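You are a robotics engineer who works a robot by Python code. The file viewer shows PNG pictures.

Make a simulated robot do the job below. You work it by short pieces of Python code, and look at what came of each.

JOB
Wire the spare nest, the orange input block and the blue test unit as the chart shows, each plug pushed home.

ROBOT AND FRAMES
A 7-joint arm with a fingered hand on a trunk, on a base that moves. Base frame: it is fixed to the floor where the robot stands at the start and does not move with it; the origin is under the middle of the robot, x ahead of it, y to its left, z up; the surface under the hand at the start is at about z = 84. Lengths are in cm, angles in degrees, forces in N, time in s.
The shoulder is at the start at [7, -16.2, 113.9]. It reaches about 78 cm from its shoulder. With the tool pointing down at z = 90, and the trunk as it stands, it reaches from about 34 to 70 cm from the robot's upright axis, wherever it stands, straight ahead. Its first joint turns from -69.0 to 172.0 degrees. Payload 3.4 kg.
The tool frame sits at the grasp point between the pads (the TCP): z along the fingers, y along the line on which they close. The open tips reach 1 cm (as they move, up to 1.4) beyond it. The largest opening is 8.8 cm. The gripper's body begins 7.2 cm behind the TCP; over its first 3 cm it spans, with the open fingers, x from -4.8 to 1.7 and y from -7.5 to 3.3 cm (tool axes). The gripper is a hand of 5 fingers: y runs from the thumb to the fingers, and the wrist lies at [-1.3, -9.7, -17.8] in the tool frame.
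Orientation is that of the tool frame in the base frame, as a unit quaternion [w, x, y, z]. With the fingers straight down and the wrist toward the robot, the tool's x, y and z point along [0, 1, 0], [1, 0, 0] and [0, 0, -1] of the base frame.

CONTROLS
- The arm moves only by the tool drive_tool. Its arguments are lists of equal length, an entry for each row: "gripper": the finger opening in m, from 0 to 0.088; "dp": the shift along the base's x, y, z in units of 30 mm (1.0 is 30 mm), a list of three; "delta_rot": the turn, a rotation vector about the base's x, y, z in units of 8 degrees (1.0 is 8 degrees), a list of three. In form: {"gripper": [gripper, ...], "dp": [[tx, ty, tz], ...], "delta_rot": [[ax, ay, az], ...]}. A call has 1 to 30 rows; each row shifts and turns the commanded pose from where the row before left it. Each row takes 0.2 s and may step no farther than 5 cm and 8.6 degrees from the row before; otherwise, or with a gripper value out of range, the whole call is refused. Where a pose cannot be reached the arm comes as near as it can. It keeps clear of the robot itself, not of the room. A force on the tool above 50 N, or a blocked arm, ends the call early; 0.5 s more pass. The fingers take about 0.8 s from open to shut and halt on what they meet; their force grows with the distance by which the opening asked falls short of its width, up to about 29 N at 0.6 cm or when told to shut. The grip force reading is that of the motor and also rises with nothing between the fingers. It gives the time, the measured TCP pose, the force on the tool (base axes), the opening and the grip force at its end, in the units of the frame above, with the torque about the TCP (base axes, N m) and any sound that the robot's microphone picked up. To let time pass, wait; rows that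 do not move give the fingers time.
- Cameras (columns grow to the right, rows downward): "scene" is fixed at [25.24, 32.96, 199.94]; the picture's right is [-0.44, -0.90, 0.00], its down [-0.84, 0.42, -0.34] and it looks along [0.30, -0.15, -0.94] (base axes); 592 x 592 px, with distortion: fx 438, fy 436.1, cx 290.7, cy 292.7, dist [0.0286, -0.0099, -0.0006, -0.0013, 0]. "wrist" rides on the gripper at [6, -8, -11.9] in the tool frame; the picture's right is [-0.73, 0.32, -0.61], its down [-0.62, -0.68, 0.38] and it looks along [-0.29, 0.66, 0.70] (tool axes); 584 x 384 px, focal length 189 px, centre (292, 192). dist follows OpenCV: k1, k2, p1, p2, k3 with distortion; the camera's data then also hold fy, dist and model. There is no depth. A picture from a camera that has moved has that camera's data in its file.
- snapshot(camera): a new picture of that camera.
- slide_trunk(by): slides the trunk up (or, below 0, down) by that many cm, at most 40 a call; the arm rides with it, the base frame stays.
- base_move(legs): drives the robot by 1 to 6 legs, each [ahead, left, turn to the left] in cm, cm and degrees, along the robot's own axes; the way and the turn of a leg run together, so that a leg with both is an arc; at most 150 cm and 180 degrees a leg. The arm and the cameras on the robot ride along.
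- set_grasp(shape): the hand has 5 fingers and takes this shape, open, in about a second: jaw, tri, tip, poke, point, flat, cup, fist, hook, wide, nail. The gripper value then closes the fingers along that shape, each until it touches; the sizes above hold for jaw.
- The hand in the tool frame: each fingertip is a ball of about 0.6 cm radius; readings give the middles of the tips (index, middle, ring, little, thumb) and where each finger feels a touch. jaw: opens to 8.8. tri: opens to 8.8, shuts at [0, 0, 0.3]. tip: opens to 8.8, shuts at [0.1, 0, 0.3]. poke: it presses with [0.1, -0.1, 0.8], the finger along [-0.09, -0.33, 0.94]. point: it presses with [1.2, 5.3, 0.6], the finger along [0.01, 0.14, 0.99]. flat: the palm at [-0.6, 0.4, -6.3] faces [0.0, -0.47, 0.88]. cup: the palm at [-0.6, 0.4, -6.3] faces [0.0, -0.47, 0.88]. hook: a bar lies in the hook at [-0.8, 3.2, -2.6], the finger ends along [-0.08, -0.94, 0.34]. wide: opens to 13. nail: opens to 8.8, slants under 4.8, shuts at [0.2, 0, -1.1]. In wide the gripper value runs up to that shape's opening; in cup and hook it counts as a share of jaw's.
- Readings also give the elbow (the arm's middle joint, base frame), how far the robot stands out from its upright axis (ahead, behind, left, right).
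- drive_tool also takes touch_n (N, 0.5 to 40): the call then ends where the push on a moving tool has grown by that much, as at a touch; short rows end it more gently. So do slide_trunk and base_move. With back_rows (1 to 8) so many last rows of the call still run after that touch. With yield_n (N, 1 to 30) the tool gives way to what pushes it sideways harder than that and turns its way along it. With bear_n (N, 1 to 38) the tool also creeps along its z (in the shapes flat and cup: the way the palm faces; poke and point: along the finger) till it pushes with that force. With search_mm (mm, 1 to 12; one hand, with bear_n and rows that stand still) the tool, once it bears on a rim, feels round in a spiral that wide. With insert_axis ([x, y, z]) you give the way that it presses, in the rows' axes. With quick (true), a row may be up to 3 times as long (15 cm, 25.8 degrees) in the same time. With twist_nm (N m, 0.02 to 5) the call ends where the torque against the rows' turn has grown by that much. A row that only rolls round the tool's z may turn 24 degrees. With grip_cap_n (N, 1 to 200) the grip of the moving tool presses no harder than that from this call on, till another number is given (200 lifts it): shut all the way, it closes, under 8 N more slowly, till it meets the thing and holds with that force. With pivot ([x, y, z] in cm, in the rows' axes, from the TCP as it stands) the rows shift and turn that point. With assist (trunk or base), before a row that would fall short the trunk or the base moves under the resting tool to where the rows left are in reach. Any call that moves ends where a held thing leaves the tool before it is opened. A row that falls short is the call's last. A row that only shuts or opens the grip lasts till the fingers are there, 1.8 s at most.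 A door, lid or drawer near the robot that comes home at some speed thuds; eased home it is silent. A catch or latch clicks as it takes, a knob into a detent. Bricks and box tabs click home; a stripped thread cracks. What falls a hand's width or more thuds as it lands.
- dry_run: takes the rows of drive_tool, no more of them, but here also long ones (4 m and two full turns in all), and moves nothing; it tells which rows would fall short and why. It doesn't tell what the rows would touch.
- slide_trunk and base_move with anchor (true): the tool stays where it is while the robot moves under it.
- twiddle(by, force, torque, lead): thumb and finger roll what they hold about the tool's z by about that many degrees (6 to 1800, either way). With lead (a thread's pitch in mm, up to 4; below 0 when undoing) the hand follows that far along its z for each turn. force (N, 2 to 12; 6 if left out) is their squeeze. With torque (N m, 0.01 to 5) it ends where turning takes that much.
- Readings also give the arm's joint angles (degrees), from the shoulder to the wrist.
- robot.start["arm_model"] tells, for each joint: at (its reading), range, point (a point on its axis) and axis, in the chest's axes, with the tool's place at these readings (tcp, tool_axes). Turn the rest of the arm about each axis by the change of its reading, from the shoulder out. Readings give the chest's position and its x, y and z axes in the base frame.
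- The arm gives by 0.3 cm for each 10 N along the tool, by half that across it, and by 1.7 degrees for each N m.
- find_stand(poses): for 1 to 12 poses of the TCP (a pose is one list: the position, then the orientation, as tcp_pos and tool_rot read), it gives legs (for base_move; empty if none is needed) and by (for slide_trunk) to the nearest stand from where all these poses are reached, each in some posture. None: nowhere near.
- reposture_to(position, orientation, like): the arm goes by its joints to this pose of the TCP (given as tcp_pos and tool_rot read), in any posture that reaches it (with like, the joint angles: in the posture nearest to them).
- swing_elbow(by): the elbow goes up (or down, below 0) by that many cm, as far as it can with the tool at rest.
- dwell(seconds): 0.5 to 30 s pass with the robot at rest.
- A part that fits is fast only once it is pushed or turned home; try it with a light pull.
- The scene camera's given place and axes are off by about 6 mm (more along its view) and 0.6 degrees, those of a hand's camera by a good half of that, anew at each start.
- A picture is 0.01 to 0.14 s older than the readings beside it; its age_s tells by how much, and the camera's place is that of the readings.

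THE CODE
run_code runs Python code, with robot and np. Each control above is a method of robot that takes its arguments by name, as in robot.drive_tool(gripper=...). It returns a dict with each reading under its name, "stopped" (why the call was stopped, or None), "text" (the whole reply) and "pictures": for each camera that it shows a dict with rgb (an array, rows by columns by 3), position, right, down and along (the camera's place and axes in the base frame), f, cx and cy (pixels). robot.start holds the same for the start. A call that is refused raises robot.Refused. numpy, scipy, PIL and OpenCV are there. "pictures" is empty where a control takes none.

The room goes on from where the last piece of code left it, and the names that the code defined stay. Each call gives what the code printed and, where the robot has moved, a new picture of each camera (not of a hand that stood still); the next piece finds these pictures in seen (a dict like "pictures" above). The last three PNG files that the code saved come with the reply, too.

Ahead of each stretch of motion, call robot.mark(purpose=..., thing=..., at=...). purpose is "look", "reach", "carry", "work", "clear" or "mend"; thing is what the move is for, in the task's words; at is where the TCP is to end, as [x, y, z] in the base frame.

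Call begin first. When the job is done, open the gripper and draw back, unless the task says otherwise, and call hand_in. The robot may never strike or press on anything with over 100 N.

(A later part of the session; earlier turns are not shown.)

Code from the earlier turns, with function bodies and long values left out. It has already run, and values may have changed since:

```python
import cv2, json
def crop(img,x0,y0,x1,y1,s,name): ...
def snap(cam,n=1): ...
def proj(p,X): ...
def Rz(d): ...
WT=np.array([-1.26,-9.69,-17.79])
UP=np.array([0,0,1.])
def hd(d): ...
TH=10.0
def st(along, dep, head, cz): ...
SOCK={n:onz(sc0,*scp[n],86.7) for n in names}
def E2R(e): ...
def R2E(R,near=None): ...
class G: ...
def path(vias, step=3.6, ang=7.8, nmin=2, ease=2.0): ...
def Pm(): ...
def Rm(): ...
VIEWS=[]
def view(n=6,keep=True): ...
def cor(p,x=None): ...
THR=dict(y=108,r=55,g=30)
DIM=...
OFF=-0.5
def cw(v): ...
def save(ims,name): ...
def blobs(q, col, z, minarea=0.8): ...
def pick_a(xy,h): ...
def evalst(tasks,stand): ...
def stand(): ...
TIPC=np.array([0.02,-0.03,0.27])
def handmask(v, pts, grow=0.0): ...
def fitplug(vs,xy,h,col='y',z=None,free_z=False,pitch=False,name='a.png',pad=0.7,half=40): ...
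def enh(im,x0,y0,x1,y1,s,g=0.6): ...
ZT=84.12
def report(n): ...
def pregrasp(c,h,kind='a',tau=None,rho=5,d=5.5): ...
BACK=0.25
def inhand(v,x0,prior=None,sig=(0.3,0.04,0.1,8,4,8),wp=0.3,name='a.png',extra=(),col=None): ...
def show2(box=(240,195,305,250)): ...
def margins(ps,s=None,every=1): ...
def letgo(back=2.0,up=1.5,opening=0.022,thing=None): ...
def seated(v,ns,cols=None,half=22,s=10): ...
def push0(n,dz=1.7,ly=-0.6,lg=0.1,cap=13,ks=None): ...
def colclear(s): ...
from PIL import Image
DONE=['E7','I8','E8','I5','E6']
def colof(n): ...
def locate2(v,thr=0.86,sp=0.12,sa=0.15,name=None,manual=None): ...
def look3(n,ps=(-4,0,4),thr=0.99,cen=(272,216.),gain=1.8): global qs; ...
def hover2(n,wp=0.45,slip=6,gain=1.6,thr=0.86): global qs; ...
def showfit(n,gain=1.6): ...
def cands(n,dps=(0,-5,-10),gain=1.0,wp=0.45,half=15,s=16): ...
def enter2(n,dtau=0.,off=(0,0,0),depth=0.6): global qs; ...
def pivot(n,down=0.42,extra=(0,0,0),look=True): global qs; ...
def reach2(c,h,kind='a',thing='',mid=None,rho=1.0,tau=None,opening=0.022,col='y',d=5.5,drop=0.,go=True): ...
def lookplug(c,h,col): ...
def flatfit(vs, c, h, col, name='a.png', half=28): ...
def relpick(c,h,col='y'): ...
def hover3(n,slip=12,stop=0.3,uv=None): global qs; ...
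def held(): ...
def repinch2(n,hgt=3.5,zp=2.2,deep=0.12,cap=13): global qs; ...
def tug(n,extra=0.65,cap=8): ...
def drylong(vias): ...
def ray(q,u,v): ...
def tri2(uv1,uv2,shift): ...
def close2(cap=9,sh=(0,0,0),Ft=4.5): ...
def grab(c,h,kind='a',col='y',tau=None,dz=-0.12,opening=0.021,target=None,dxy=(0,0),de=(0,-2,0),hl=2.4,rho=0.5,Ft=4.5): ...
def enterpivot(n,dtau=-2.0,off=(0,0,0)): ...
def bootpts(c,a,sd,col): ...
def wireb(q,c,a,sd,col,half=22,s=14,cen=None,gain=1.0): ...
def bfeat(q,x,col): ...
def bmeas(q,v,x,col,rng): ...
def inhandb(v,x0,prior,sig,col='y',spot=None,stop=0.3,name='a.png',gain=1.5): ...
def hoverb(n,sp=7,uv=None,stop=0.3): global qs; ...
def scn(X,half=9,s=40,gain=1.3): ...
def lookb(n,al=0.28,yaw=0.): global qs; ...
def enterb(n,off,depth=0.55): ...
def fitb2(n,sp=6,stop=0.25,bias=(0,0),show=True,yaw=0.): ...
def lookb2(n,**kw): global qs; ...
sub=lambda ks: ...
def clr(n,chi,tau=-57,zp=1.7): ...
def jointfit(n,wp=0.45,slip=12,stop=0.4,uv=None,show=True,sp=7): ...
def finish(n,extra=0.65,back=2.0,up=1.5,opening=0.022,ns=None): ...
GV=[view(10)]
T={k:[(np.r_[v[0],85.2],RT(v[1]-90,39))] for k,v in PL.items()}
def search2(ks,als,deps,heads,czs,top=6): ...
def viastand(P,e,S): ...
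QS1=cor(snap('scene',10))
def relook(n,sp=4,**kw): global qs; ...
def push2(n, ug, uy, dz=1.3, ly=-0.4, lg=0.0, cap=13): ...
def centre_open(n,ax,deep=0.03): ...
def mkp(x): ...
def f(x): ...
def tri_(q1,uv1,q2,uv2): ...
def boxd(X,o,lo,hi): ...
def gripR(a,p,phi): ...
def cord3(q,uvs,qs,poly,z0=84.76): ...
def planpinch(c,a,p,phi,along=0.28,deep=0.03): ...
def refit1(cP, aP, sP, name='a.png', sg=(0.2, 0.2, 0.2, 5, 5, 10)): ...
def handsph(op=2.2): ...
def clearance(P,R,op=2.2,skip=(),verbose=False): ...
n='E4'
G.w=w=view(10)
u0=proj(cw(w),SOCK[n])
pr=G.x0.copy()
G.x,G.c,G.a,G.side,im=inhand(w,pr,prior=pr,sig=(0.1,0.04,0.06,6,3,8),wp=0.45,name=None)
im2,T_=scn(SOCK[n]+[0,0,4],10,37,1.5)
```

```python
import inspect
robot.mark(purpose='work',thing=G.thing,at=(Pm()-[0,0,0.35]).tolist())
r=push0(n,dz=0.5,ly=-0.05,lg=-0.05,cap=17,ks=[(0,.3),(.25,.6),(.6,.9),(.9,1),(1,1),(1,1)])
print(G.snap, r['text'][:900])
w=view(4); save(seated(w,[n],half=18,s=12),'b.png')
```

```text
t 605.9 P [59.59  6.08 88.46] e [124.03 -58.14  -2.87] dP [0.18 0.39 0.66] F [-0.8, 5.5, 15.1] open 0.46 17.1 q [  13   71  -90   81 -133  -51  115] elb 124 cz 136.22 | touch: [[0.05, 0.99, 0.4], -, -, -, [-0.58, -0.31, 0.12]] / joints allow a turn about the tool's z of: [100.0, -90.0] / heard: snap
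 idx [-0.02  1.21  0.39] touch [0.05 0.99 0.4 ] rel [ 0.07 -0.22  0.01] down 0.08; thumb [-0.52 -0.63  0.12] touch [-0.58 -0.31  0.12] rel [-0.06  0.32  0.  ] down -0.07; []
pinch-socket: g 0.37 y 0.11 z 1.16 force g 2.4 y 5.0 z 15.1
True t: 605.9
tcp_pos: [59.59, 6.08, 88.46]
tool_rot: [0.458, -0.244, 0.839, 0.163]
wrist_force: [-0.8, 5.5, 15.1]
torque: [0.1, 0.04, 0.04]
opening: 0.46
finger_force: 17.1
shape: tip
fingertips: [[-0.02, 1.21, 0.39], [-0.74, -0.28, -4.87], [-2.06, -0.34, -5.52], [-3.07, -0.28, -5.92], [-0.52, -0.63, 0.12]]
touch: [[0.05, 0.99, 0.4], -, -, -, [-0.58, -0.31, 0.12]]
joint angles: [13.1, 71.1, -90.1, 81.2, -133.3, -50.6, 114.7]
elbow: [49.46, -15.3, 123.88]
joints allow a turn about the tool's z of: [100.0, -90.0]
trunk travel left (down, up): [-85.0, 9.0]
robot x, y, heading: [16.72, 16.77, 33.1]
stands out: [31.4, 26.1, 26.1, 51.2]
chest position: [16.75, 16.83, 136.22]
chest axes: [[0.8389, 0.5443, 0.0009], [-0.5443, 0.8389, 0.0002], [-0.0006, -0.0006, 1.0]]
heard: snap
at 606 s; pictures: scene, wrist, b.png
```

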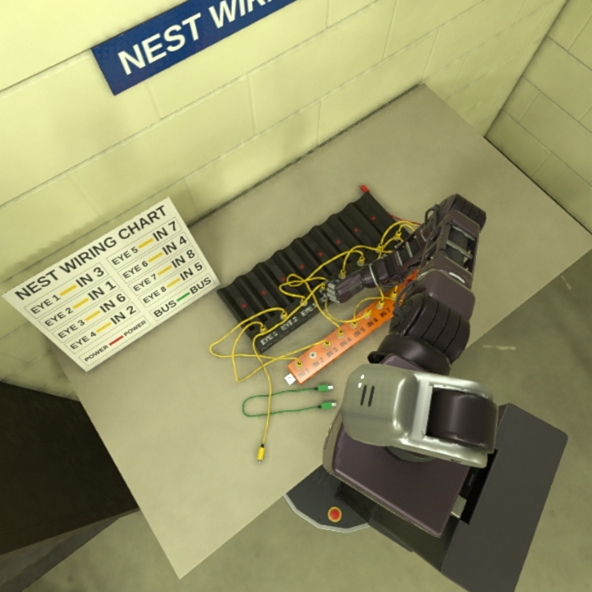

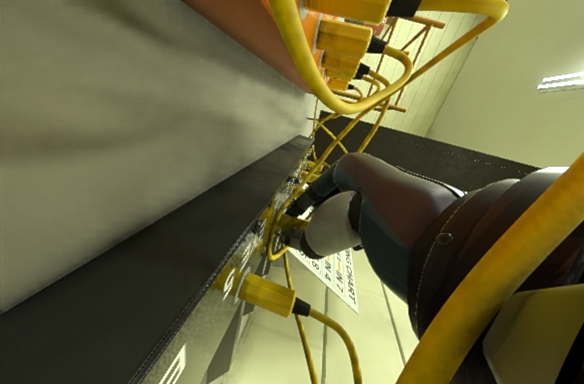

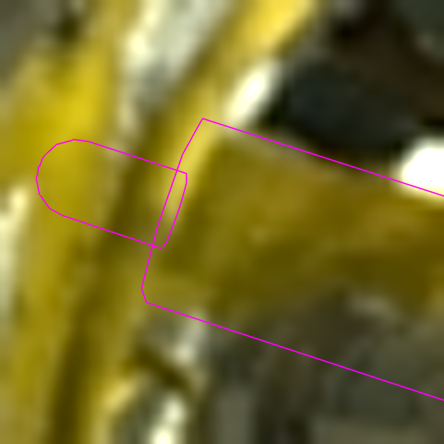

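```python
robot.mark(purpose='work',thing=G.thing+' (light pull)',at=(Pm()+[0,0,0.3]).tolist())
r=tug(n,extra=0.7); print(r.get('mean force'),r['wrist_force'])
```

```text
t 607.1 P [59.42  6.13 89.11] e [123.97 -57.27  -2.33] dP [ 0.26  0.06 -0.05] F [1.5, 2.0, -3.7] open 0.52 7.2 q [  13   73  -90   85 -132  -48  114] elb 125 cz 136.34 | mean force: [2.21, 2.32, -3.72] / touch: [[0.11, 0.73, 0.3], -, -, -, [0.04, -0.63, 0.17]] / joints allow a turn about the tool's z of: [110.0, -50.0]
pinch-socket: g 0.18 y -0.10 z 1.51 force g 3.1 y 0.7 z -3.7
[2.21, 2.32, -3.72] [1.5, 2.0, -3.7]
at 607 s; pictures: scene, wrist
```

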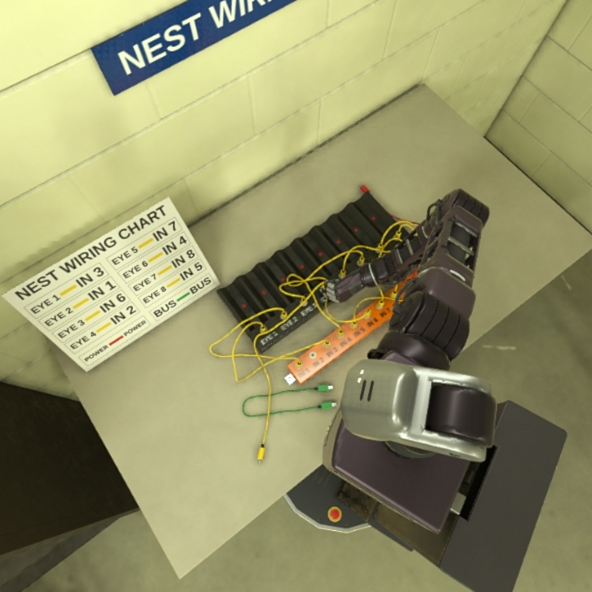

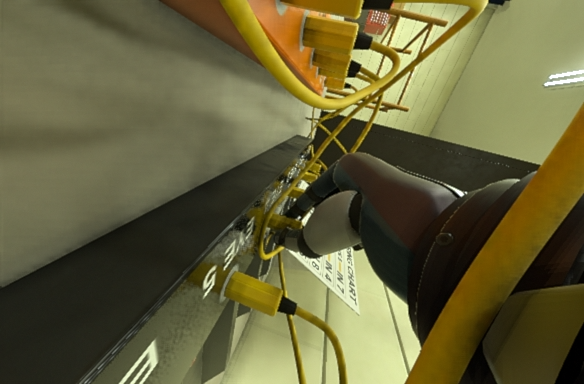

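```python
DONE.append('E4')
w=view(4); q=cw(w)
print(q['position'],Pm())
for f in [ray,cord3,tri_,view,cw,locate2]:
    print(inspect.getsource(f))
im=q['rgb']; save(enh(im) if False else im,'a.png')
for uv,wd in (((437,380),44),((470,290),40),((520,205),42),((575,135),50)):
    d=ray(q,*uv) if True else None
    print(uv,d)
```

```text
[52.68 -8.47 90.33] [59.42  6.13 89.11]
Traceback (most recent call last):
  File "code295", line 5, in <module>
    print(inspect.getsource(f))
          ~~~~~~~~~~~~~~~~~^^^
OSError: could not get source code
at 607 s; pictures: none, as the robot has not moved
```

```python
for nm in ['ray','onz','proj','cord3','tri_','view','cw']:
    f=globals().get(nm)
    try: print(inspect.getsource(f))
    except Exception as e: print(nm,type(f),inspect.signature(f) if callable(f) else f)
C=np.array(q['position']); 
def rr(q,u,v):
    d=np.array(q['along'])+np.array(q['right'])*(u-q['cx'])/q['f']+np.array(q['down'])*(v-q['cy'])/q['f']; return d/np.linalg.norm(d)
for (u1,v1),(u2,v2) in ((((412,383)),(455,383)),((450,285),(485,300)),((500,205),(530,230)),((560,125),(583,160))):
    a,b=rr(q,u1,v1),rr(q,u2,v2); ang=np.arccos(a@b); d=(a+b)/np.linalg.norm(a+b); 
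    print(np.degrees(ang).round(1),'dir',d,'dist',0.4/ang,'pt',C+d*0.4/ang,'tool',Rm().T@(C+d*0.4/ang-Pm()))
print({k:v for k,v in SOCK.items()})
qs=cor(snap('scene',6)); crop(qs['rgb'],190,170,450,480,4,'a.png')
```

```text
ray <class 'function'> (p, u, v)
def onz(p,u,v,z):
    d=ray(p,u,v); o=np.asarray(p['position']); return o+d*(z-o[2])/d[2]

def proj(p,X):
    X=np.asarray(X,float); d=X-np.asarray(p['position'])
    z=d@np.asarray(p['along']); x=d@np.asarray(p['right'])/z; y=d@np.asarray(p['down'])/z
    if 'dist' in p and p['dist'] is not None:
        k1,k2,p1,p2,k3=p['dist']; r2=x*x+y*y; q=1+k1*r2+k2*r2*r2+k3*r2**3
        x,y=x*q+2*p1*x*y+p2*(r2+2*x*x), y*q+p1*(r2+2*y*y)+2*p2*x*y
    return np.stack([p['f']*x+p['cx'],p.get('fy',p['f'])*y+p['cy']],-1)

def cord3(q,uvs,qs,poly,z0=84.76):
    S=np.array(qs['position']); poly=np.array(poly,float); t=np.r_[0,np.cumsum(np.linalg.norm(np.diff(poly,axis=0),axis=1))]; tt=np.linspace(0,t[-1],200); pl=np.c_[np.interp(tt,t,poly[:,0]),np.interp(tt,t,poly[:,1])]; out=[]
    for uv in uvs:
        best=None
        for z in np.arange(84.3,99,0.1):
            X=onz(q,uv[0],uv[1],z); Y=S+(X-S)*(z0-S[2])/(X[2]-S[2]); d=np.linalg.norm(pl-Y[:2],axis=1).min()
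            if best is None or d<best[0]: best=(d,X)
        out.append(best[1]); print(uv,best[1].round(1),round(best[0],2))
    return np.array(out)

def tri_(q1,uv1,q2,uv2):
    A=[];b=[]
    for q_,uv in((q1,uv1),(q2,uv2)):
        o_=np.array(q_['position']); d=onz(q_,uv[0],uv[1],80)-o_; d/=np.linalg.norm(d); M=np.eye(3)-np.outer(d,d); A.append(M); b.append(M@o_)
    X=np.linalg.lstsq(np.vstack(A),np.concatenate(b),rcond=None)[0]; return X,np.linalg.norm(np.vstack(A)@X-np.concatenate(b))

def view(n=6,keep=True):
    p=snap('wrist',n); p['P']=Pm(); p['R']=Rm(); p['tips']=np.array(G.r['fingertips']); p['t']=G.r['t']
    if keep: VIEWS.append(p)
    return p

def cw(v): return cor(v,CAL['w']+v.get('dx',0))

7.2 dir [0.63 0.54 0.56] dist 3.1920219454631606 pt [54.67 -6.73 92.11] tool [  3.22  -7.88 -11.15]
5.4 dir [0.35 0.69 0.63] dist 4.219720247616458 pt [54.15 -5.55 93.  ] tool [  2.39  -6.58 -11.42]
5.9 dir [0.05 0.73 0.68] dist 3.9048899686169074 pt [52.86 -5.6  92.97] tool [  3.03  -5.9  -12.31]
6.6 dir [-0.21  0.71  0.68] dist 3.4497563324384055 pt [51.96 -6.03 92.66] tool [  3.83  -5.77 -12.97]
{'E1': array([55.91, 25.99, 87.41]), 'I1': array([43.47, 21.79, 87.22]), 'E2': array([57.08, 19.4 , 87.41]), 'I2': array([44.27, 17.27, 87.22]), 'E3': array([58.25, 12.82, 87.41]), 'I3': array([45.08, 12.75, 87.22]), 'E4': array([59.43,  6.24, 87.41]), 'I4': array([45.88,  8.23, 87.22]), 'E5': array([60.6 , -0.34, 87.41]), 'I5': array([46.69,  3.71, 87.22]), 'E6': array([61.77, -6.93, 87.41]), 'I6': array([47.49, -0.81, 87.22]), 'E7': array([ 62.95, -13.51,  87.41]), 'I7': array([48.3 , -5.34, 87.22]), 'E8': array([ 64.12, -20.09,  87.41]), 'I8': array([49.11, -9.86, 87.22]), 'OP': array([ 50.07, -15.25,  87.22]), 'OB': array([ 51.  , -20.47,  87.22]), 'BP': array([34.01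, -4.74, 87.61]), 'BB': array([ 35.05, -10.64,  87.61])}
at 607 s; pictures: a.png
```

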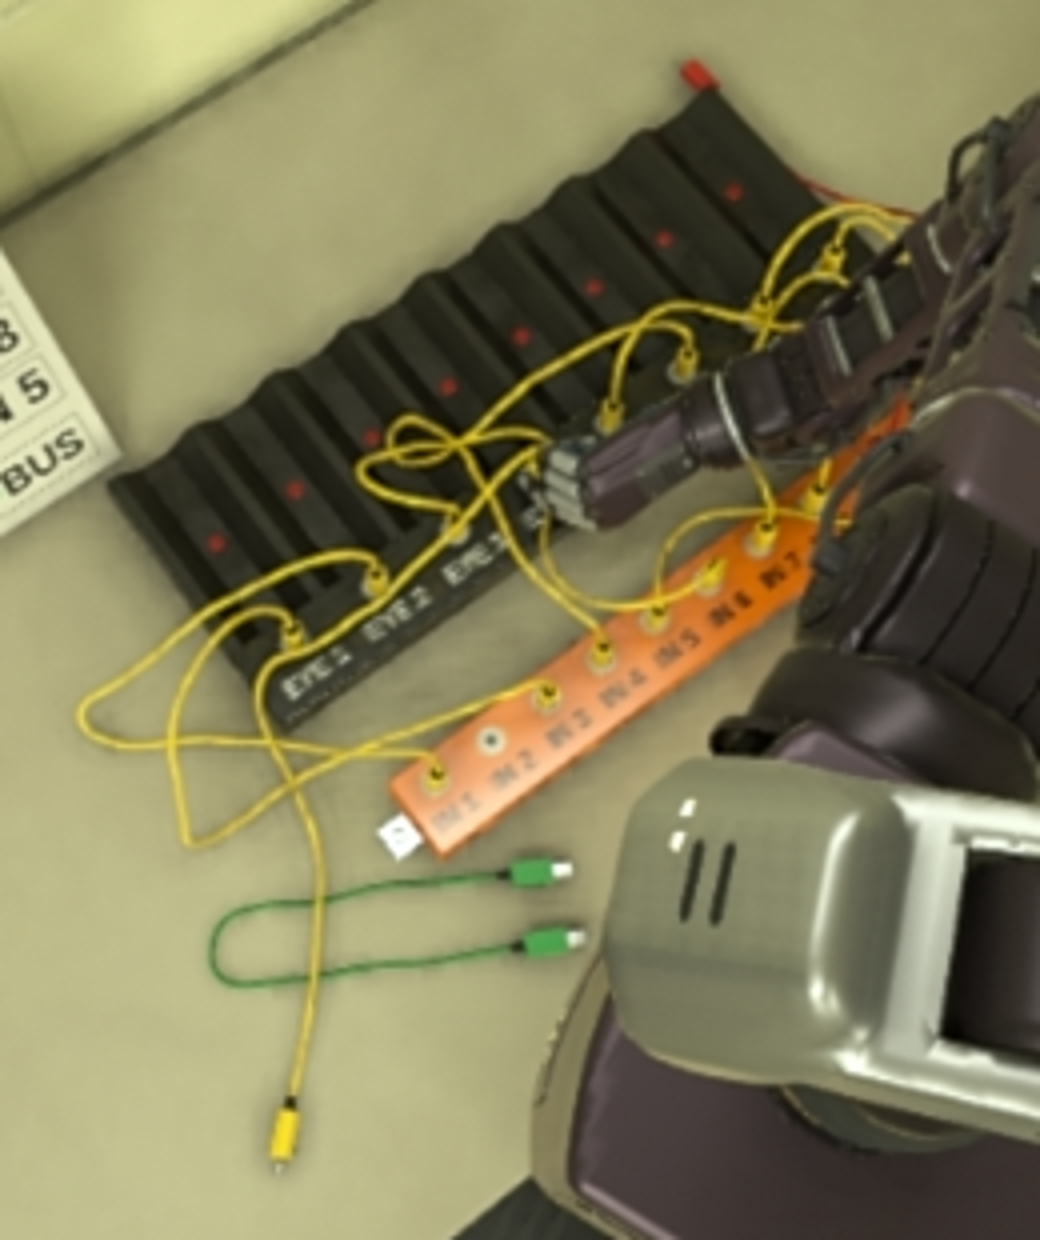

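```python
r=letgo(2.4,1.8,0.022)
w=view(4); G.w=w; locate2(w); save(seated(w,['E4'],half=18,s=12),'b.png')
qs=cor(snap('scene',6))
for b in blobs(qs,'y',ZT+0.6): print(b)
```

```text
t 609.6 P [57.63  4.89 92.33] e [124.02 -57.3   -2.42] dP [ 0.12 -0.01  0.08] F [-0.2, 0.0, -0.8] open 2.25 0.1 q [  11   80  -90   94 -130  -48  109] elb 128 cz 136.31 | joints allow a turn about the tool's z of: [120.0, -40.0]
located by [] ['I5', 'I4', 'E5', 'E3', 'I6', 'E2', 'I1', 'E1', 'I3', 'E4'] dx [ 0.02 -0.04  0.05 -0.06 -0.01  0.  ] true-cmd [ 0.03  0.05 -0.04] true-read [-0.1   0.06 -0.12]
(array([96.17, 45.52]), np.float64(100.07049743468086), np.float64(3.8299999999999996))
(array([91.77, 69.79]), np.float64(-79.7846456773562), np.float64(4.2))
(array([90.64, 44.8 ]), np.float64(100.48095458631816), np.float64(2.73))
(array([86.46, 67.83]), np.float64(-79.61332525203322), np.float64(3.5200000000000005))
(array([85.58, 43.88]), np.float64(100.5244743074341), np.float64(2.27))
(array([81.52, 66.13]), np.float64(99.99026969880653), np.float64(2.85))
(array([76.98, 64.53]), np.float64(100.01937907841464), np.float64(2.32))
(array([ 65.64, -21.88]), np.float64(-55.1794480936953), np.float64(1.7899999999999998))
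(array([65.01,  8.54]), np.float64(85.59977261202813), np.float64(2.15))
(array([ 64.15, -15.25]), np.float64(55.064671182712615), np.float64(2.71))
(array([60.63,  5.34]), np.float64(-47.0473233099449), np.float64(0.97))
(array([57.81, 18.8 ]), np.float64(-174.3379735257106), np.float64(1.56))
(array([56.65, 25.84]), np.float64(-10.887084008223203), np.float64(1.21))
(array([54.29, 36.12]), np.float64(102.82775144039395), np.float64(0.9199999999999999))
(array([ 49.81, -11.02]), np.float64(-62.16190412321499), np.float64(1.25))
(array([49.15, -6.58]), np.float64(128.33281771134514), np.float64(0.9400000000000001))
(array([48.4 , -1.87]), np.float64(107.91715689525448), np.float64(1.54))
(array([48.4 ,  2.36]), np.float64(-83.40925658008626), np.float64(1.09))
(array([28.61, 39.75]), np.float64(142.58734216481028), np.float64(3.46))
at 610 s; pictures: scene, wrist, b.png
```

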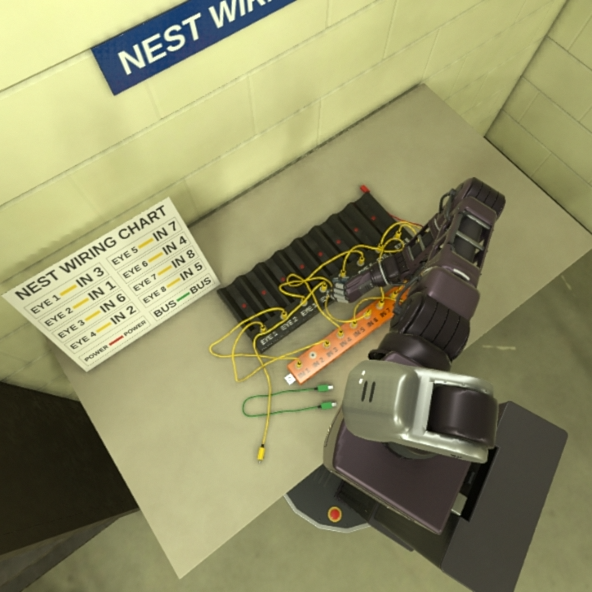

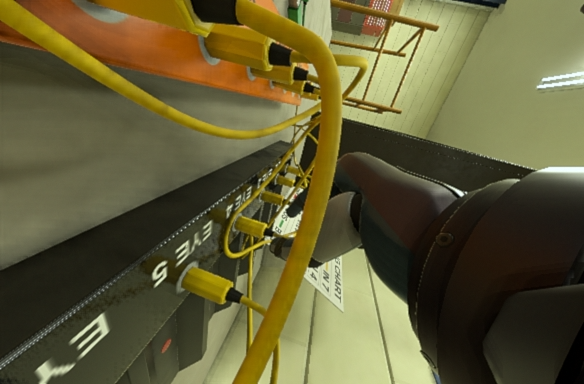

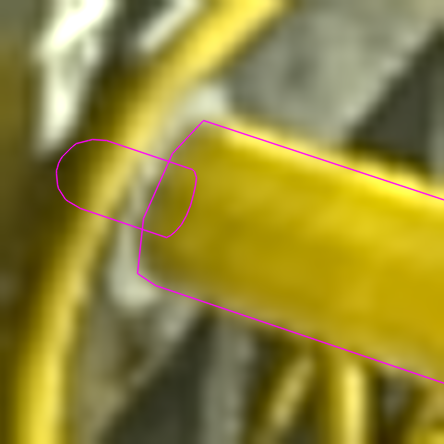

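```python
c,h=fitplug([qs],(28.6,39.75),148,'y'); c,h=flatfit([qs],c,h,'y',name='b.png',half=16)
mid=lambda P0,e0,Pp,ep:[(P0+[0,-0.6,6.5],e0+[0,3,0]),(np.array([50,12,104.]),e0*0.72+ep*0.28),(np.array([38,28,100.]),e0*0.3+ep*0.7)]
o=reach2(c,h,'a','yellow lead: plug for IN 2',mid=mid,go=False)
G.col='y'
for chi in (100,105,110):
    print(chi,clr('I2',chi,-56))
```

```text
plug [28.45 39.7  84.76] heading 142.2 pitch -0.0 rms 0.43
flat plug [28.42 39.73 84.77] h 143.1 roll -3.3 cost 0.25
[31.73 37.38 89.1 ] [53.14 41.    1.  ] [33. 20. 11. -4. -8. -4. -2.  8. 24. 35.]
19 rows: would fall short: row 7, 8, 9, 10, 11, 12, 13 (row 7: joint 4 at its end (1 is at the shoulder); short by 1.7 cm and 5.0 degrees; another posture of the arm reaches the last pose; with assist the robot looks for a place from which the rows are in reach)
I2 100 margin 30 cam [32.5  7.1 90.9] 13.5 I4 knuckle 4.4 I3 [-20.  50. -66. 114. -80. -49.  39.]
100 None
I2 105 margin 31 cam [33.4  6.1 90.9] 12.7 I4 knuckle 4.0 I3 [-11.  54. -76. 113. -80. -50.  43.]
105 None
I2 110 margin 31 cam [34.4  5.2 90.9] 11.9 I4 knuckle 3.6 I3 [ -7.  57. -80. 113. -83. -47.  45.]
110 None
at 610 s; pictures: scene, wrist, a.png, b.png
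```

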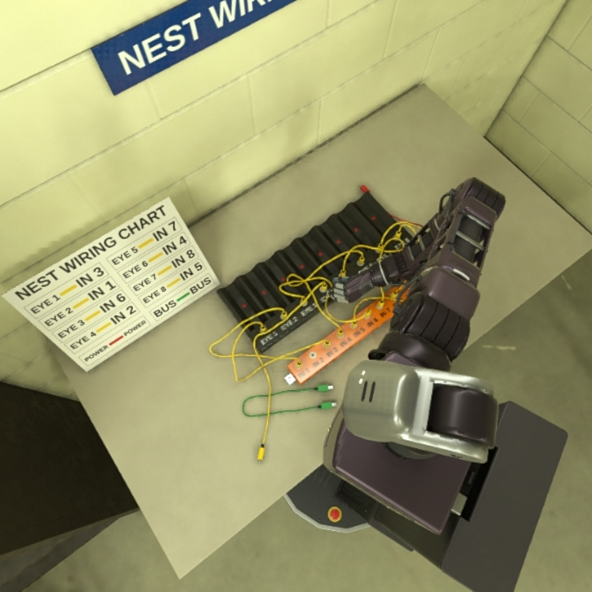

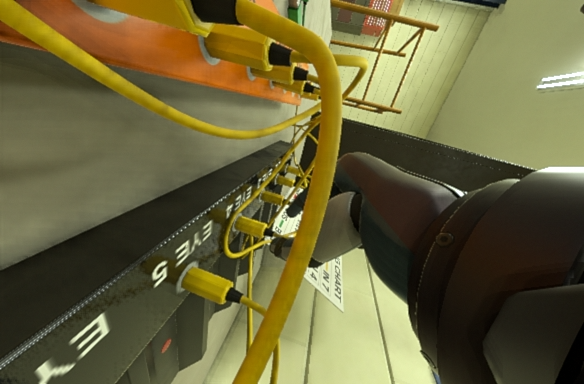

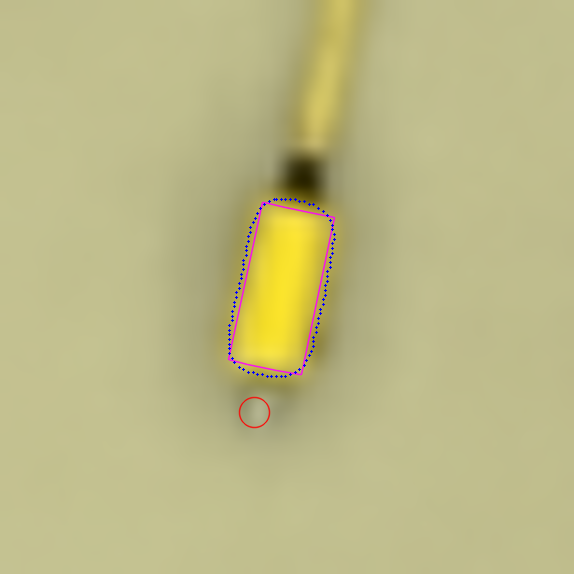

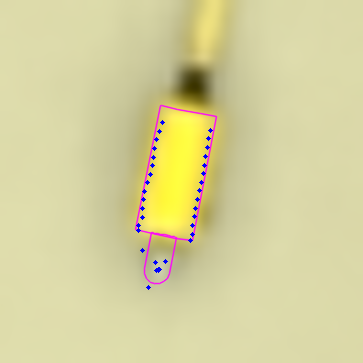

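```python
Pp,ep=pregrasp(c,h,'a',None,1.0,5.5); P0=G.P.copy(); e0=G.e.copy()
def lowz(ps,op=2.2):
    C,r_=handsph(op); return np.array([((P+C@R.T)[:,2]-r_).min() for P,R in ps])
res=[]
for (a,b) in (((55,15,101.5),(45,33,98)),((56,16,101),(46,36,97)),((53,16,101),(43,33,97))):
  for (k1,t1,k2,t2) in ((.28,.28,.7,.7),(.15,.4,.55,.85),(.4,.2,.8,.6),(.2,.2,.6,.6)):
    mid=lambda P0,e0,Pp,ep:[(P0+[0,-0.4,5.5],e0+[0,3,0]),(np.array(a,float),e0+(ep-e0)*[k1,t1,t1]),(np.array(b,float),e0+(ep-e0)*[k2,t2,t2])]
    ps=path(mid(P0,e0,Pp,ep)+[(Pp,ep)]); m=margins(ps,every=2); print(a,b,(k1,t1,k2,t2),len(ps),m.round(),lowz(ps)[::2].round())
```

```text
(55, 15, 101.5) (45, 33, 98) (0.28, 0.28, 0.7, 0.7) 19 [33. 21. 14.  6.  6. 10. 16. 21. 29. 35.] [ 92.  98. 100. 101. 100.  99.  97.  95.  91.  88.]
(55, 15, 101.5) (45, 33, 98) (0.15, 0.4, 0.55, 0.85) 20 [33. 20. 20. 14. 15. 20. 26. 28. 29. 34.] [ 92.  98. 100. 101. 100.  99.  98.  96.  93.  89.]
(55, 15, 101.5) (45, 33, 98) (0.4, 0.2, 0.8, 0.6) 20 [33. 20. 14.  3.  1.  5. 11. 16. 23. 33.] [ 92.  98. 100. 101. 100.  99.  97.  95.  92.  89.]
(55, 15, 101.5) (45, 33, 98) (0.2, 0.2, 0.6, 0.6) 20 [33. 21. 14.  5.  5. 10. 15. 19. 26. 33.] [ 92.  98. 100. 101. 100.  98.  97.  95.  92.  89.]
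(56, 16, 101) (46, 36, 97) (0.28, 0.28, 0.7, 0.7) 20 [33. 21. 16.  9.  9. 14. 21. 24. 27. 34.] [ 92.  98. 100. 100. 100.  99.  97.  95.  92.  89.]
(56, 16, 101) (46, 36, 97) (0.15, 0.4, 0.55, 0.85) 20 [33. 20. 20. 16. 19. 26. 33. 34. 32. 34.] [ 92.  98. 100. 100. 100.  99.  97.  95.  92.  89.]
(56, 16, 101) (46, 36, 97) (0.4, 0.2, 0.8, 0.6) 20 [33. 21. 14.  5.  5. 10. 17. 20. 25. 33.] [ 93.  98. 100. 100. 100.  98.  97.  95.  92.  89.]
(56, 16, 101) (46, 36, 97) (0.2, 0.2, 0.6, 0.6) 20 [33. 21. 15.  8.  9. 16. 21. 23. 27. 34.] [ 93.  98. 100. 100.  99.  98.  96.  94.  91.  89.]
(53, 16, 101) (43, 33, 97) (0.28, 0.28, 0.7, 0.7) 19 [33. 21. 13.  4.  3.  8. 15. 20. 29. 35.] [ 92.  98. 100. 100.  99.  98.  96.  94.  90.  88.]
(53, 16, 101) (43, 33, 97) (0.15, 0.4, 0.55, 0.85) 20 [33. 21. 18. 11. 11. 17. 23. 27. 29. 34.] [ 92.  98. 100. 100. 100.  99.  97.  95.  92.  89.]
(53, 16, 101) (43, 33, 97) (0.4, 0.2, 0.8, 0.6) 20 [33. 20. 13.  2. -1.  4. 11. 16. 24. 33.] [ 92.  98. 100. 100. 100.  98.  96.  94.  92.  89.]
(53, 16, 101) (43, 33, 97) (0.2, 0.2, 0.6, 0.6) 20 [33. 21. 14.  3.  3.  8. 14. 20. 26. 33.] [ 92.  98. 100. 100.  99.  98.  96.  94.  91.  89.]
at 610 s; pictures: none, as the robot has not moved
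```

```python
mid=lambda P0,e0,Pp,ep:[(P0+[0,-0.4,5.5],e0+[0,3,0]),(np.array([55,15,101.5]),e0+(ep-e0)*[.15,.4,.4]),(np.array([45,33,98.]),e0+(ep-e0)*[.55,.85,.85])]
o=reach2(c,h,'a','yellow lead: plug for IN 2',mid=mid,tau=40)
print(o)
```

```text
[31.67 37.43 89.17] [53.14 40.    1.  ] [33. 20. 20. 14. 15. 20. 25. 27. 29. 33.]
20 rows: would fall short: row 18, 19, 20 (row 18: the arm would meet the robot's body; short by 0.5 cm and 1.0 degrees; another posture of the arm reaches the last pose; with assist the robot looks for a place from which the rows are in reach)
None
at 610 s; pictures: scene, wrist
```

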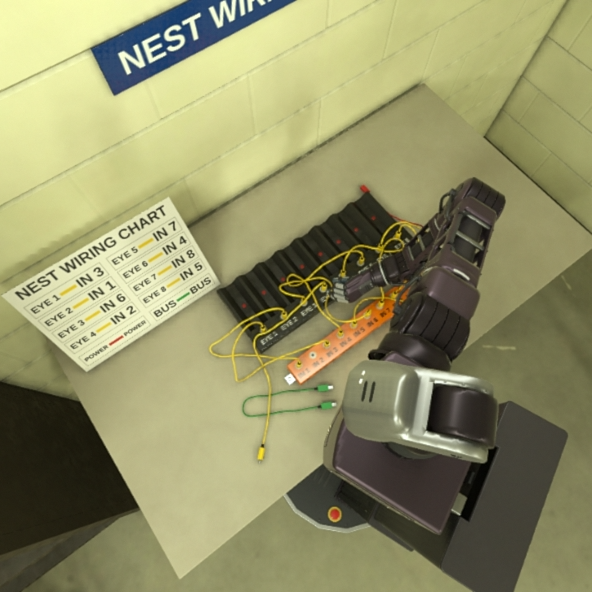

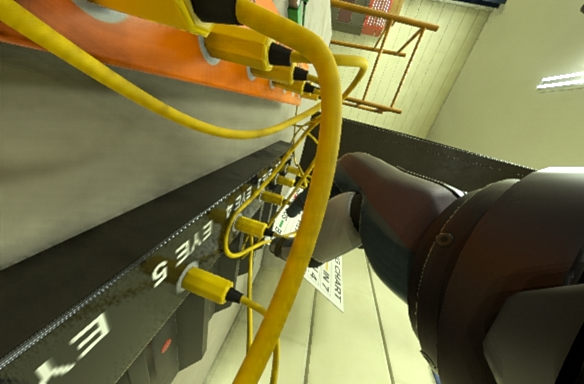

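```python
T['L1b']=pick_a(c[:2],h)
print({k:[(P.round(1),R2E(R).round()) for P,R in T[k]] for k in ['I2','G1','G2','OB','BB']})
def wristrel(P,R,s):
    W=P+R@WT; return (Rz(s[2]).T@(W-np.array([s[0],s[1],s[3]]))).round(1)
print('fail at',wristrel(Pp,E2R(ep),stand()), wristrel(*T['L1b'][0],stand()))
for al in (17.5,12,6,0):
  for dep in (3.5,9,14):
    for hh in (33,50):
      for cz in (136.3,):
        s=st(al,dep,hh,cz); ev=evalst(sub(['L1b','I2','G1','G2','OB','BB']),s)
        print(al,dep,hh,cz,np.round(s[:2],1),np.round(colclear(s),0),{k:int(v) for k,v in ev.items()},wristrel(*T['L1b'][0],s),wristrel(*T['I2'][0],s))
```

```text
{'I2': [(array([44.3, 17.3, 89.2]), array([106., -56.,   0.]))], 'G1': [(array([35.9, 18.6, 85.2]), array([160.,  39.,   0.]))], 'G2': [(array([31.9, 19.9, 85.2]), array([163.,  39.,  -0.]))], 'OB': [(array([ 51. , -20.5,  89.2]), array([100., -56.,  -0.]))], 'BB': [(array([ 35. , -10.6,  89.6]), array([100., -56.,  -0.]))]}
fail at [ 19.1  -5.7 -34.4] [ 17.5  -2.2 -38.7]
17.5 3.5 33 136.3 [17.  16.6] [ 5. 21.] {'L1b': 47, 'I2': 30, 'G1': 23, 'G2': 24, 'OB': 7, 'BB': 6} [ 17.5  -2.2 -38.7] [  6.9 -19.5 -36.1]
17.5 3.5 50 136.3 [17.  16.6] [ 1. 21.] {'L1b': 42, 'I2': 26, 'G1': 29, 'G2': 30, 'OB': -13, 'BB': -1} [ 16.1  -7.2 -38.7] [  1.  -20.6 -36.1]
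17.5 9 33 136.3 [11.6 15.7] [10. 23.] {'L1b': 49, 'I2': 32, 'G1': 18, 'G2': 20, 'OB': 10, 'BB': 9} [ 22.5  -4.4 -38.7] [ 12.  -21.6 -36.1]
17.5 9 50 136.3 [11.6 15.7] [ 6. 23.] {'L1b': 44, 'I2': 30, 'G1': 26, 'G2': 27, 'OB': -10, 'BB': 0} [ 20.3 -10.8 -38.7] [  5.2 -24.2 -36.1]
17.5 14 33 136.3 [ 6.7 14.8] [15. 24.] {'L1b': 50, 'I2': 35, 'G1': 12, 'G2': 15, 'OB': 11, 'BB': 13} [ 27.1  -6.3 -38.7] [ 16.6 -23.6 -36.1]
17.5 14 50 136.3 [ 6.7 14.8] [11. 24.] {'L1b': 47, 'I2': 34, 'G1': 20, 'G2': 23, 'OB': -2, 'BB': 1} [ 24.1 -14.  -38.7] [  9.  -27.4 -36.1]
12 3.5 33 136.3 [18.  11.2] [ 5. 27.] {'L1b': 38, 'I2': 30, 'G1': 22, 'G2': 22, 'OB': 11, 'BB': 10} [ 19.6   2.8 -38.7] [  9.1 -14.4 -36.1]
12 3.5 50 136.3 [18.  11.2] [ 1. 27.] {'L1b': 47, 'I2': 30, 'G1': 29, 'G2': 29, 'OB': 6, 'BB': 1} [ 19.6  -3.  -38.7] [  4.5 -16.4 -36.1]
12 9 33 136.3 [12.6 10.3] [10. 28.] {'L1b': 40, 'I2': 32, 'G1': 16, 'G2': 18, 'OB': 16, 'BB': 14} [ 24.7   0.7 -38.7] [ 14.2 -16.6 -36.1]
12 9 50 136.3 [12.6 10.3] [ 6. 28.] {'L1b': 50, 'I2': 30, 'G1': 25, 'G2': 26, 'OB': 9, 'BB': 2} [ 23.8  -6.6 -38.7] [  8.7 -20.  -36.1]
12 14 33 136.3 [7.6 9.4] [15. 29.] {'L1b': 41, 'I2': 35, 'G1': 10, 'G2': 13, 'OB': 22, 'BB': 18} [ 29.3  -1.3 -38.7] [ 18.8 -18.5 -36.1]
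12 14 50 136.3 [7.6 9.4] [11. 29.] {'L1b': 53, 'I2': 33, 'G1': 19, 'G2': 22, 'OB': 8, 'BB': 6} [ 27.6  -9.8 -38.7] [ 12.5 -23.2 -36.1]
6 3.5 33 136.3 [19.   5.3] [ 5. 33.] {'L1b': -90, 'I2': 32, 'G1': 15, 'G2': -90, 'OB': 15, 'BB': 14} [ 22.    8.4 -38.7] [ 11.4  -8.9 -36.1]
6 3.5 50 136.3 [19.   5.3] [ 1. 33.] {'L1b': 39, 'I2': 30, 'G1': 27, 'G2': 27, 'OB': 6, 'BB': 5} [ 23.4   1.6 -38.7] [  8.3 -11.8 -36.1]
6 9 33 136.3 [13.6  4.3] [10. 34.] {'L1b': 29, 'I2': 34, 'G1': 3, 'G2': -90, 'OB': 21, 'BB': 19} [ 27.    6.2 -38.7] [ 16.5 -11.  -36.1]
6 9 50 136.3 [13.6  4.3] [ 6. 34.] {'L1b': 43, 'I2': 31, 'G1': 22, 'G2': 23, 'OB': 6, 'BB': 7} [ 27.7  -2.  -38.7] [ 12.6 -15.4 -36.1]
6 14 33 136.3 [8.7 3.5] [15. 35.] {'L1b': 30, 'I2': 37, 'G1': -90, 'G2': -90, 'OB': 27, 'BB': 23} [ 31.6   4.3 -38.7] [ 21.1 -13.  -36.1]
6 14 50 136.3 [8.7 3.5] [11. 35.] {'L1b': 46, 'I2': 33, 'G1': 15, 'G2': 17, 'OB': 10, 'BB': 9} [ 31.5  -5.2 -38.7] [ 16.4 -18.6 -36.1]
0 3.5 33 136.3 [20.1 -0.6] [ 5. 38.] {'L1b': -90, 'I2': 37, 'G1': -90, 'G2': -90, 'OB': 21, 'BB': 20} [ 24.3  13.9 -38.7] [ 13.8  -3.4 -36.1]
0 3.5 50 136.3 [20.1 -0.6] [ 1. 38.] {'L1b': 29, 'I2': 33, 'G1': 24, 'G2': 24, 'OB': 7, 'BB': 10} [ 27.3   6.2 -38.7] [ 12.2  -7.2 -36.1]
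0 9 33 136.3 [14.6 -1.6] [10. 39.] {'L1b': -90, 'I2': 39, 'G1': 0, 'G2': 0, 'OB': 26, 'BB': 24} [ 29.4  11.7 -38.7] [ 18.8  -5.5 -36.1]
0 9 50 136.3 [14.6 -1.6] [ 6. 39.] {'L1b': 33, 'I2': 34, 'G1': 17, 'G2': 18, 'OB': 10, 'BB': 12} [ 31.5   2.6 -38.7] [ 16.4 -10.8 -36.1]
0 14 33 136.3 [ 9.7 -2.4] [15. 40.] {'L1b': -90, 'I2': 42, 'G1': -12, 'G2': -10, 'OB': 34, 'BB': 29} [ 34.    9.8 -38.7] [ 23.5  -7.5 -36.1]
0 14 50 136.3 [ 9.7 -2.4] [11. 40.] {'L1b': 36, 'I2': 36, 'G1': 6, 'G2': 8, 'OB': 13, 'BB': 14} [ 35.3  -0.6 -38.7] [ 20.2 -14.  -36.1]
at 610 s; pictures: none, as the robot has not moved
```

```python
def bestviews(X,vs,k=6,mind=4):
    out=[]
    for i,v in enumerate(vs):
        q=cw(v); d=X-np.array(q['position']); 
        if d@q['along']<2: continue
        u=proj(q,X)
        if 25<u[0]<559 and 25<u[1]<359 and not handmask(v,u[None],0.2)[0]: out.append((np.linalg.norm(d),i,u.round(),round(np.degrees(np.arcsin(-d[2]/np.linalg.norm(d)))),round(np.degrees(np.arctan2(d[1],d[0]))),v['t']))
    out.sort(key=lambda o:o[0]); return out[:k]
print(len(VIEWS),len(GV))
for nm in ('OB','BB'):
    for o in bestviews(SOCK[nm],VIEWS,10): print(nm,o)
for X in ((35.9,18.6,84.8),(31.9,19.9,84.8)):
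    for o in bestviews(np.array(X),VIEWS,10): print(X,o)
```

```text
89 6
Traceback (most recent call last):
  File "code305", line 11, in <module>
    for o in bestviews(SOCK[nm],VIEWS,10): print(nm,o)
             ~~~~~~~~~^^^^^^^^^^^^^^^^^^^
  File "code305", line 7, in bestviews
    if 25<u[0]<559 and 25<u[1]<359 and not handmask(v,u[None],0.2)[0]: out.append((np.linalg.norm(d),i,u.round(),round(np.degrees(np.arcsin(-d[2]/np.linalg.norm(d)))),round(np.degrees(np.arctan2(d[1],d[0]))),v['t']))
                                           ~~~~~~~~^^^^^^^^^^^^^^^
  File "code32", line 4, in handmask
    tc=toolcam(); ti,tt=v['tips'][0],v['tips'][4]; out=np.zeros(len(pts),bool)
                        ~^^^^^^^^
KeyError: 'tips'
at 610 s; pictures: none, as the robot has not moved
```

```python
def bestviews(X,vs,k=6):
    out=[]
    for i,v in enumerate(vs):
        q=cw(v); d=X-np.array(q['position']); 
        if d@q['along']<2: continue
        u=proj(q,X)
        if 20<u[0]<564 and 20<u[1]<364 and not ('tips' in v and handmask(v,u[None],0.2)[0]): out.append((round(np.linalg.norm(d),1),i,u.round(),round(np.degrees(np.arcsin(-d[2]/np.linalg.norm(d)))),round(np.degrees(np.arctan2(d[1],d[0]))),v.get('t')))
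    out.sort(key=lambda o:o[0]); return out[:k]
for nm in ('OB','BB'):
    for o in bestviews(SOCK[nm],VIEWS,10): print(nm,o)
for X in ((35.9,18.6,84.8),(31.9,19.9,84.8)):
    for o in bestviews(np.array(X),VIEWS,8): print(X,o)
print([v.get('t') for v in GV])
```

```text
OB (np.float64(12.4), 16, array([225.,  52.]), 35, 84, 114.8)
OB (np.float64(13.6), 31, array([207., 256.]), 17, 35, 209.3)
OB (np.float64(14.0), 30, array([199., 258.]), 19, 36, 207.9)
OB (np.float64(18.3), 2, array([192., 190.]), 37, 72, 7.8)
OB (np.float64(19.7), 8, array([202., 170.]), 35, 93, 40.3)
OB (np.float64(19.7), 33, array([323., 153.]), 35, 91, 231.7)
OB (np.float64(22.5), 4, array([206., 232.]), 70, 64, 19.2)
OB (np.float64(22.6), 3, array([206., 228.]), 69, 66, 11.7)
OB (np.float64(23.0), 1, array([187., 210.]), 41, 74, 3.5)
OB (np.float64(23.3), 6, array([251., 140.]), 29, 95, 27.1)
BB (np.float64(27.5), 46, array([126., 283.]), 38, -173, 404.3)
BB (np.float64(32.4), 33, array([220., 101.]), 20, 122, 231.7)
BB (np.float64(35.5), 0, array([139., 295.]), 88, -65, None)
BB (np.float64(36.3), 32, array([199., 127.]), 25, 125, 229.6)
BB (np.float64(36.5), 6, array([136., 116.]), 17, 120, 27.1)
BB (np.float64(37.0), 14, array([ 69., 171.]), 24, 99, 91.6)
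BB (np.float64(37.4), 83, array([108.,  61.]), 30, -137, 594.1)
BB (np.float64(37.7), 7, array([ 38., 185.]), 23, 124, 38.4)
BB (np.float64(38.0), 12, array([158., 126.]), 24, 122, 65.2)
BB (np.float64(38.6), 17, array([294., 107.]), 23, 111, 118.1)
(35.9, 18.6, 84.8) (np.float64(11.5), 56, array([214., 128.]), 33, 74, 441.9)
(35.9, 18.6, 84.8) (np.float64(12.6), 54, array([193., 123.]), 38, 73, 437.9)
(35.9, 18.6, 84.8) (np.float64(12.6), 55, array([193., 123.]), 38, 73, 437.9)
(35.9, 18.6, 84.8) (np.float64(14.1), 57, array([188., 143.]), 39, 67, 448.2)
(35.9, 18.6, 84.8) (np.float64(15.7), 72, array([226., 105.]), 29, 78, 537.6)
(35.9, 18.6, 84.8) (np.float64(16.3), 71, array([236., 363.]), 80, -127, 532.7)
(35.9, 18.6, 84.8) (np.float64(19.1), 68, array([172., 217.]), 53, 52, 525.3)
(35.9, 18.6, 84.8) (np.float64(19.3), 69, array([199., 356.]), 70, -132, 528.4)
(31.9, 19.9, 84.8) (np.float64(12.4), 56, array([230.,  43.]), 31, 97, 441.9)
(31.9, 19.9, 84.8) (np.float64(13.3), 54, array([207.,  42.]), 35, 96, 437.9)
(31.9, 19.9, 84.8) (np.float64(13.3), 55, array([207.,  42.]), 35, 96, 437.9)
(31.9, 19.9, 84.8) (np.float64(14.4), 57, array([199.,  73.]), 38, 89, 448.2)
(31.9, 19.9, 84.8) (np.float64(15.0), 70, array([220., 295.]), 67, -164, 530.5)
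(31.9, 19.9, 84.8) (np.float64(16.7), 72, array([235.,  39.]), 27, 95, 537.6)
(31.9, 19.9, 84.8) (np.float64(17.1), 71, array([228., 293.]), 70, -171, 532.7)
(31.9, 19.9, 84.8) (np.float64(18.7), 68, array([173., 167.]), 55, 74, 525.3)
[437.9, 441.9, 448.2, 513.7, 525.3, 532.7]
at 610 s; pictures: none, as the robot has not moved
```

```python
def look_at(v,X,half=2.2,N=400,g=0.8):
    # virtual upright camera aimed at X
    q=cw(v) if 'dist' not in v else v; C=np.array(q['position']); d=X-C; d/=np.linalg.norm(d)
    rt=np.cross(d,UP); 
    if np.linalg.norm(rt)<0.35: rt=-hd(TH+90); rt=rt-(rt@d)*d
    rt/=np.linalg.norm(rt); dn=np.cross(d,rt)
    a=np.linspace(-half,half,N); P=X+a[None,:,None]*rt+a[:,None,None]*dn
    uv=(proj(q,P)-0.0).astype(np.float32); im=cv2.remap(np.asarray(q['rgb'],np.float32),uv[...,0]-0.5,uv[...,1]-0.5,cv2.INTER_CUBIC).clip(0,255)
    return (255*(im/max(60,np.percentile(im,99.5))).clip(0,1)**g).astype(np.uint8)
def top_at(v,X,half=2.0,N=400,g=0.8):
    q=cw(v) if 'dist' not in v else v; a=np.linspace(-half,half,N); P=X-a[None,:,None]*hd(TH+90)-a[:,None,None]*hd(TH)
    uv=proj(q,P).astype(np.float32); im=cv2.remap(np.asarray(q['rgb'],np.float32),uv[...,0]-0.5,uv[...,1]-0.5,cv2.INTER_CUBIC).clip(0,255)
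    return (255*(im/max(60,np.percentile(im,99.5))).clip(0,1)**g).astype(np.uint8)
print(OFF)
r1=np.hstack([top_at(VIEWS[i],SOCK['OB'],N=330) for i in (16,2,4,3)]); r2=np.hstack([top_at(VIEWS[i],SOCK['BB'],N=330) for i in (46,0)]+[top_at(QS1,SOCK['BB'],N=330),top_at(QS1,SOCK['OB'],N=330)])
Image.fromarray(np.vstack([r1,r2])).save('a.png')
g1=np.array([35.9,18.6,84.8]); g2=np.array([31.9,19.9,84.8])
r1=np.hstack([look_at(VIEWS[i],g1+0.7*hd(-110),2.6,330) for i in (56,54,72,71)]); r2=np.hstack([look_at(VIEWS[i],g2+0.7*hd(-107),2.6,330) for i in (56,54,70,71)])
Image.fromarray(np.vstack([r1,r2])).save('b.png')
```

```text
-0.5
at 610 s; pictures: a.png, b.png
```

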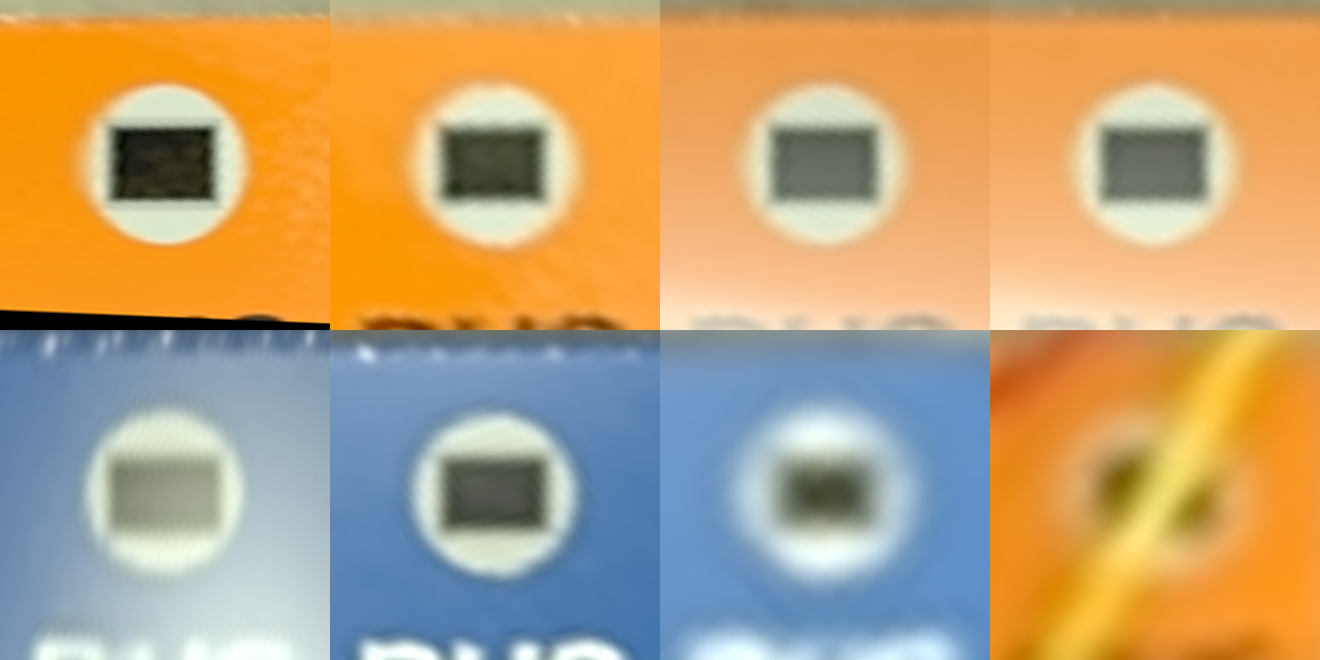

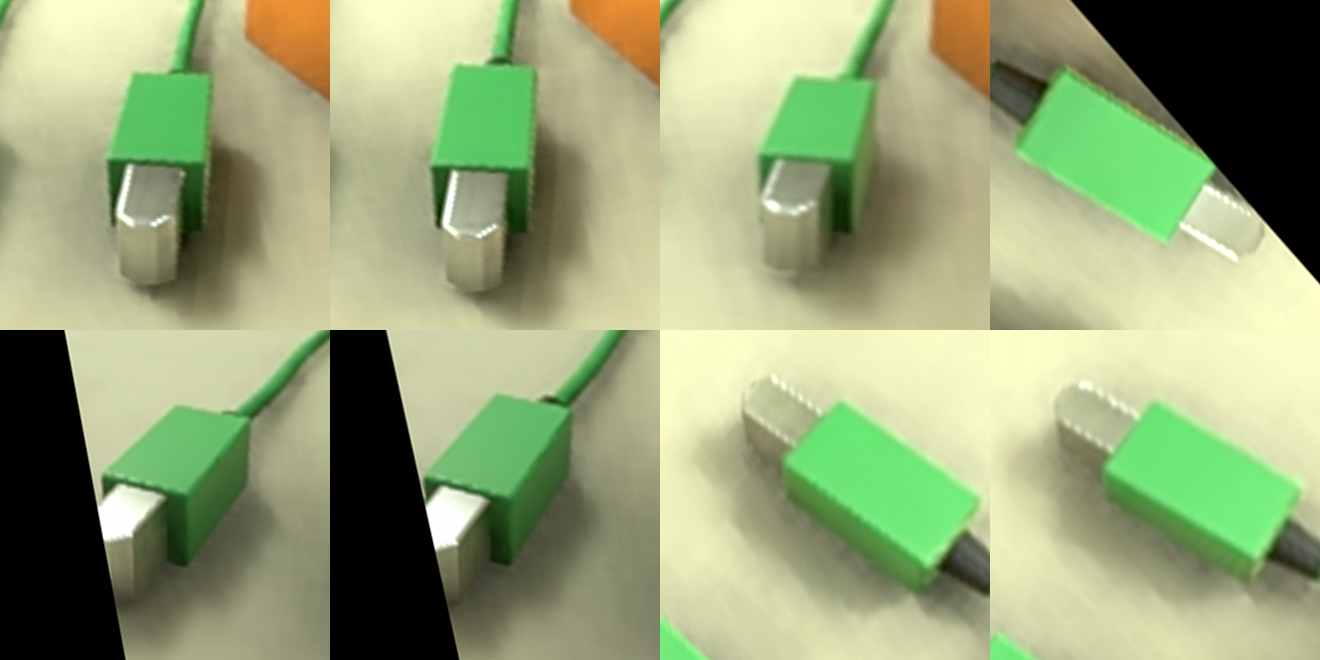

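```python
print(DIM,BACK,TIPC,THR)
r1=np.hstack([look_at(VIEWS[56],g1+0.9*hd(-110),1.9,640),look_at(VIEWS[56],g2+0.7*hd(-107),2.1,640)]); r2=np.hstack([look_at(VIEWS[70],g2+0.7*hd(-107),2.4,640),look_at(VIEWS[71],g1+0.7*hd(-107),2.4,640)])
Image.fromarray(np.vstack([r1,r2])).save('b.png')
```

```text
{'y': {'L': 2.65, 'W': 1.28, 'H': 1.28, 'pin': 1.03, 'pr': 0.28}, 'r': {'L': 2.7, 'W': 1.6, 'H': 1.6, 'pin': 1.24, 'pr': 0.44}, 'g': {'L': 2.6, 'W': 1.7, 'H': 1.3, 'pin': 1.2, 'pr': 0.5}} 0.25 [ 0.02 -0.03  0.27] {'y': 85, 'r': 55, 'g': 30}
at 610 s; pictures: b.png
```

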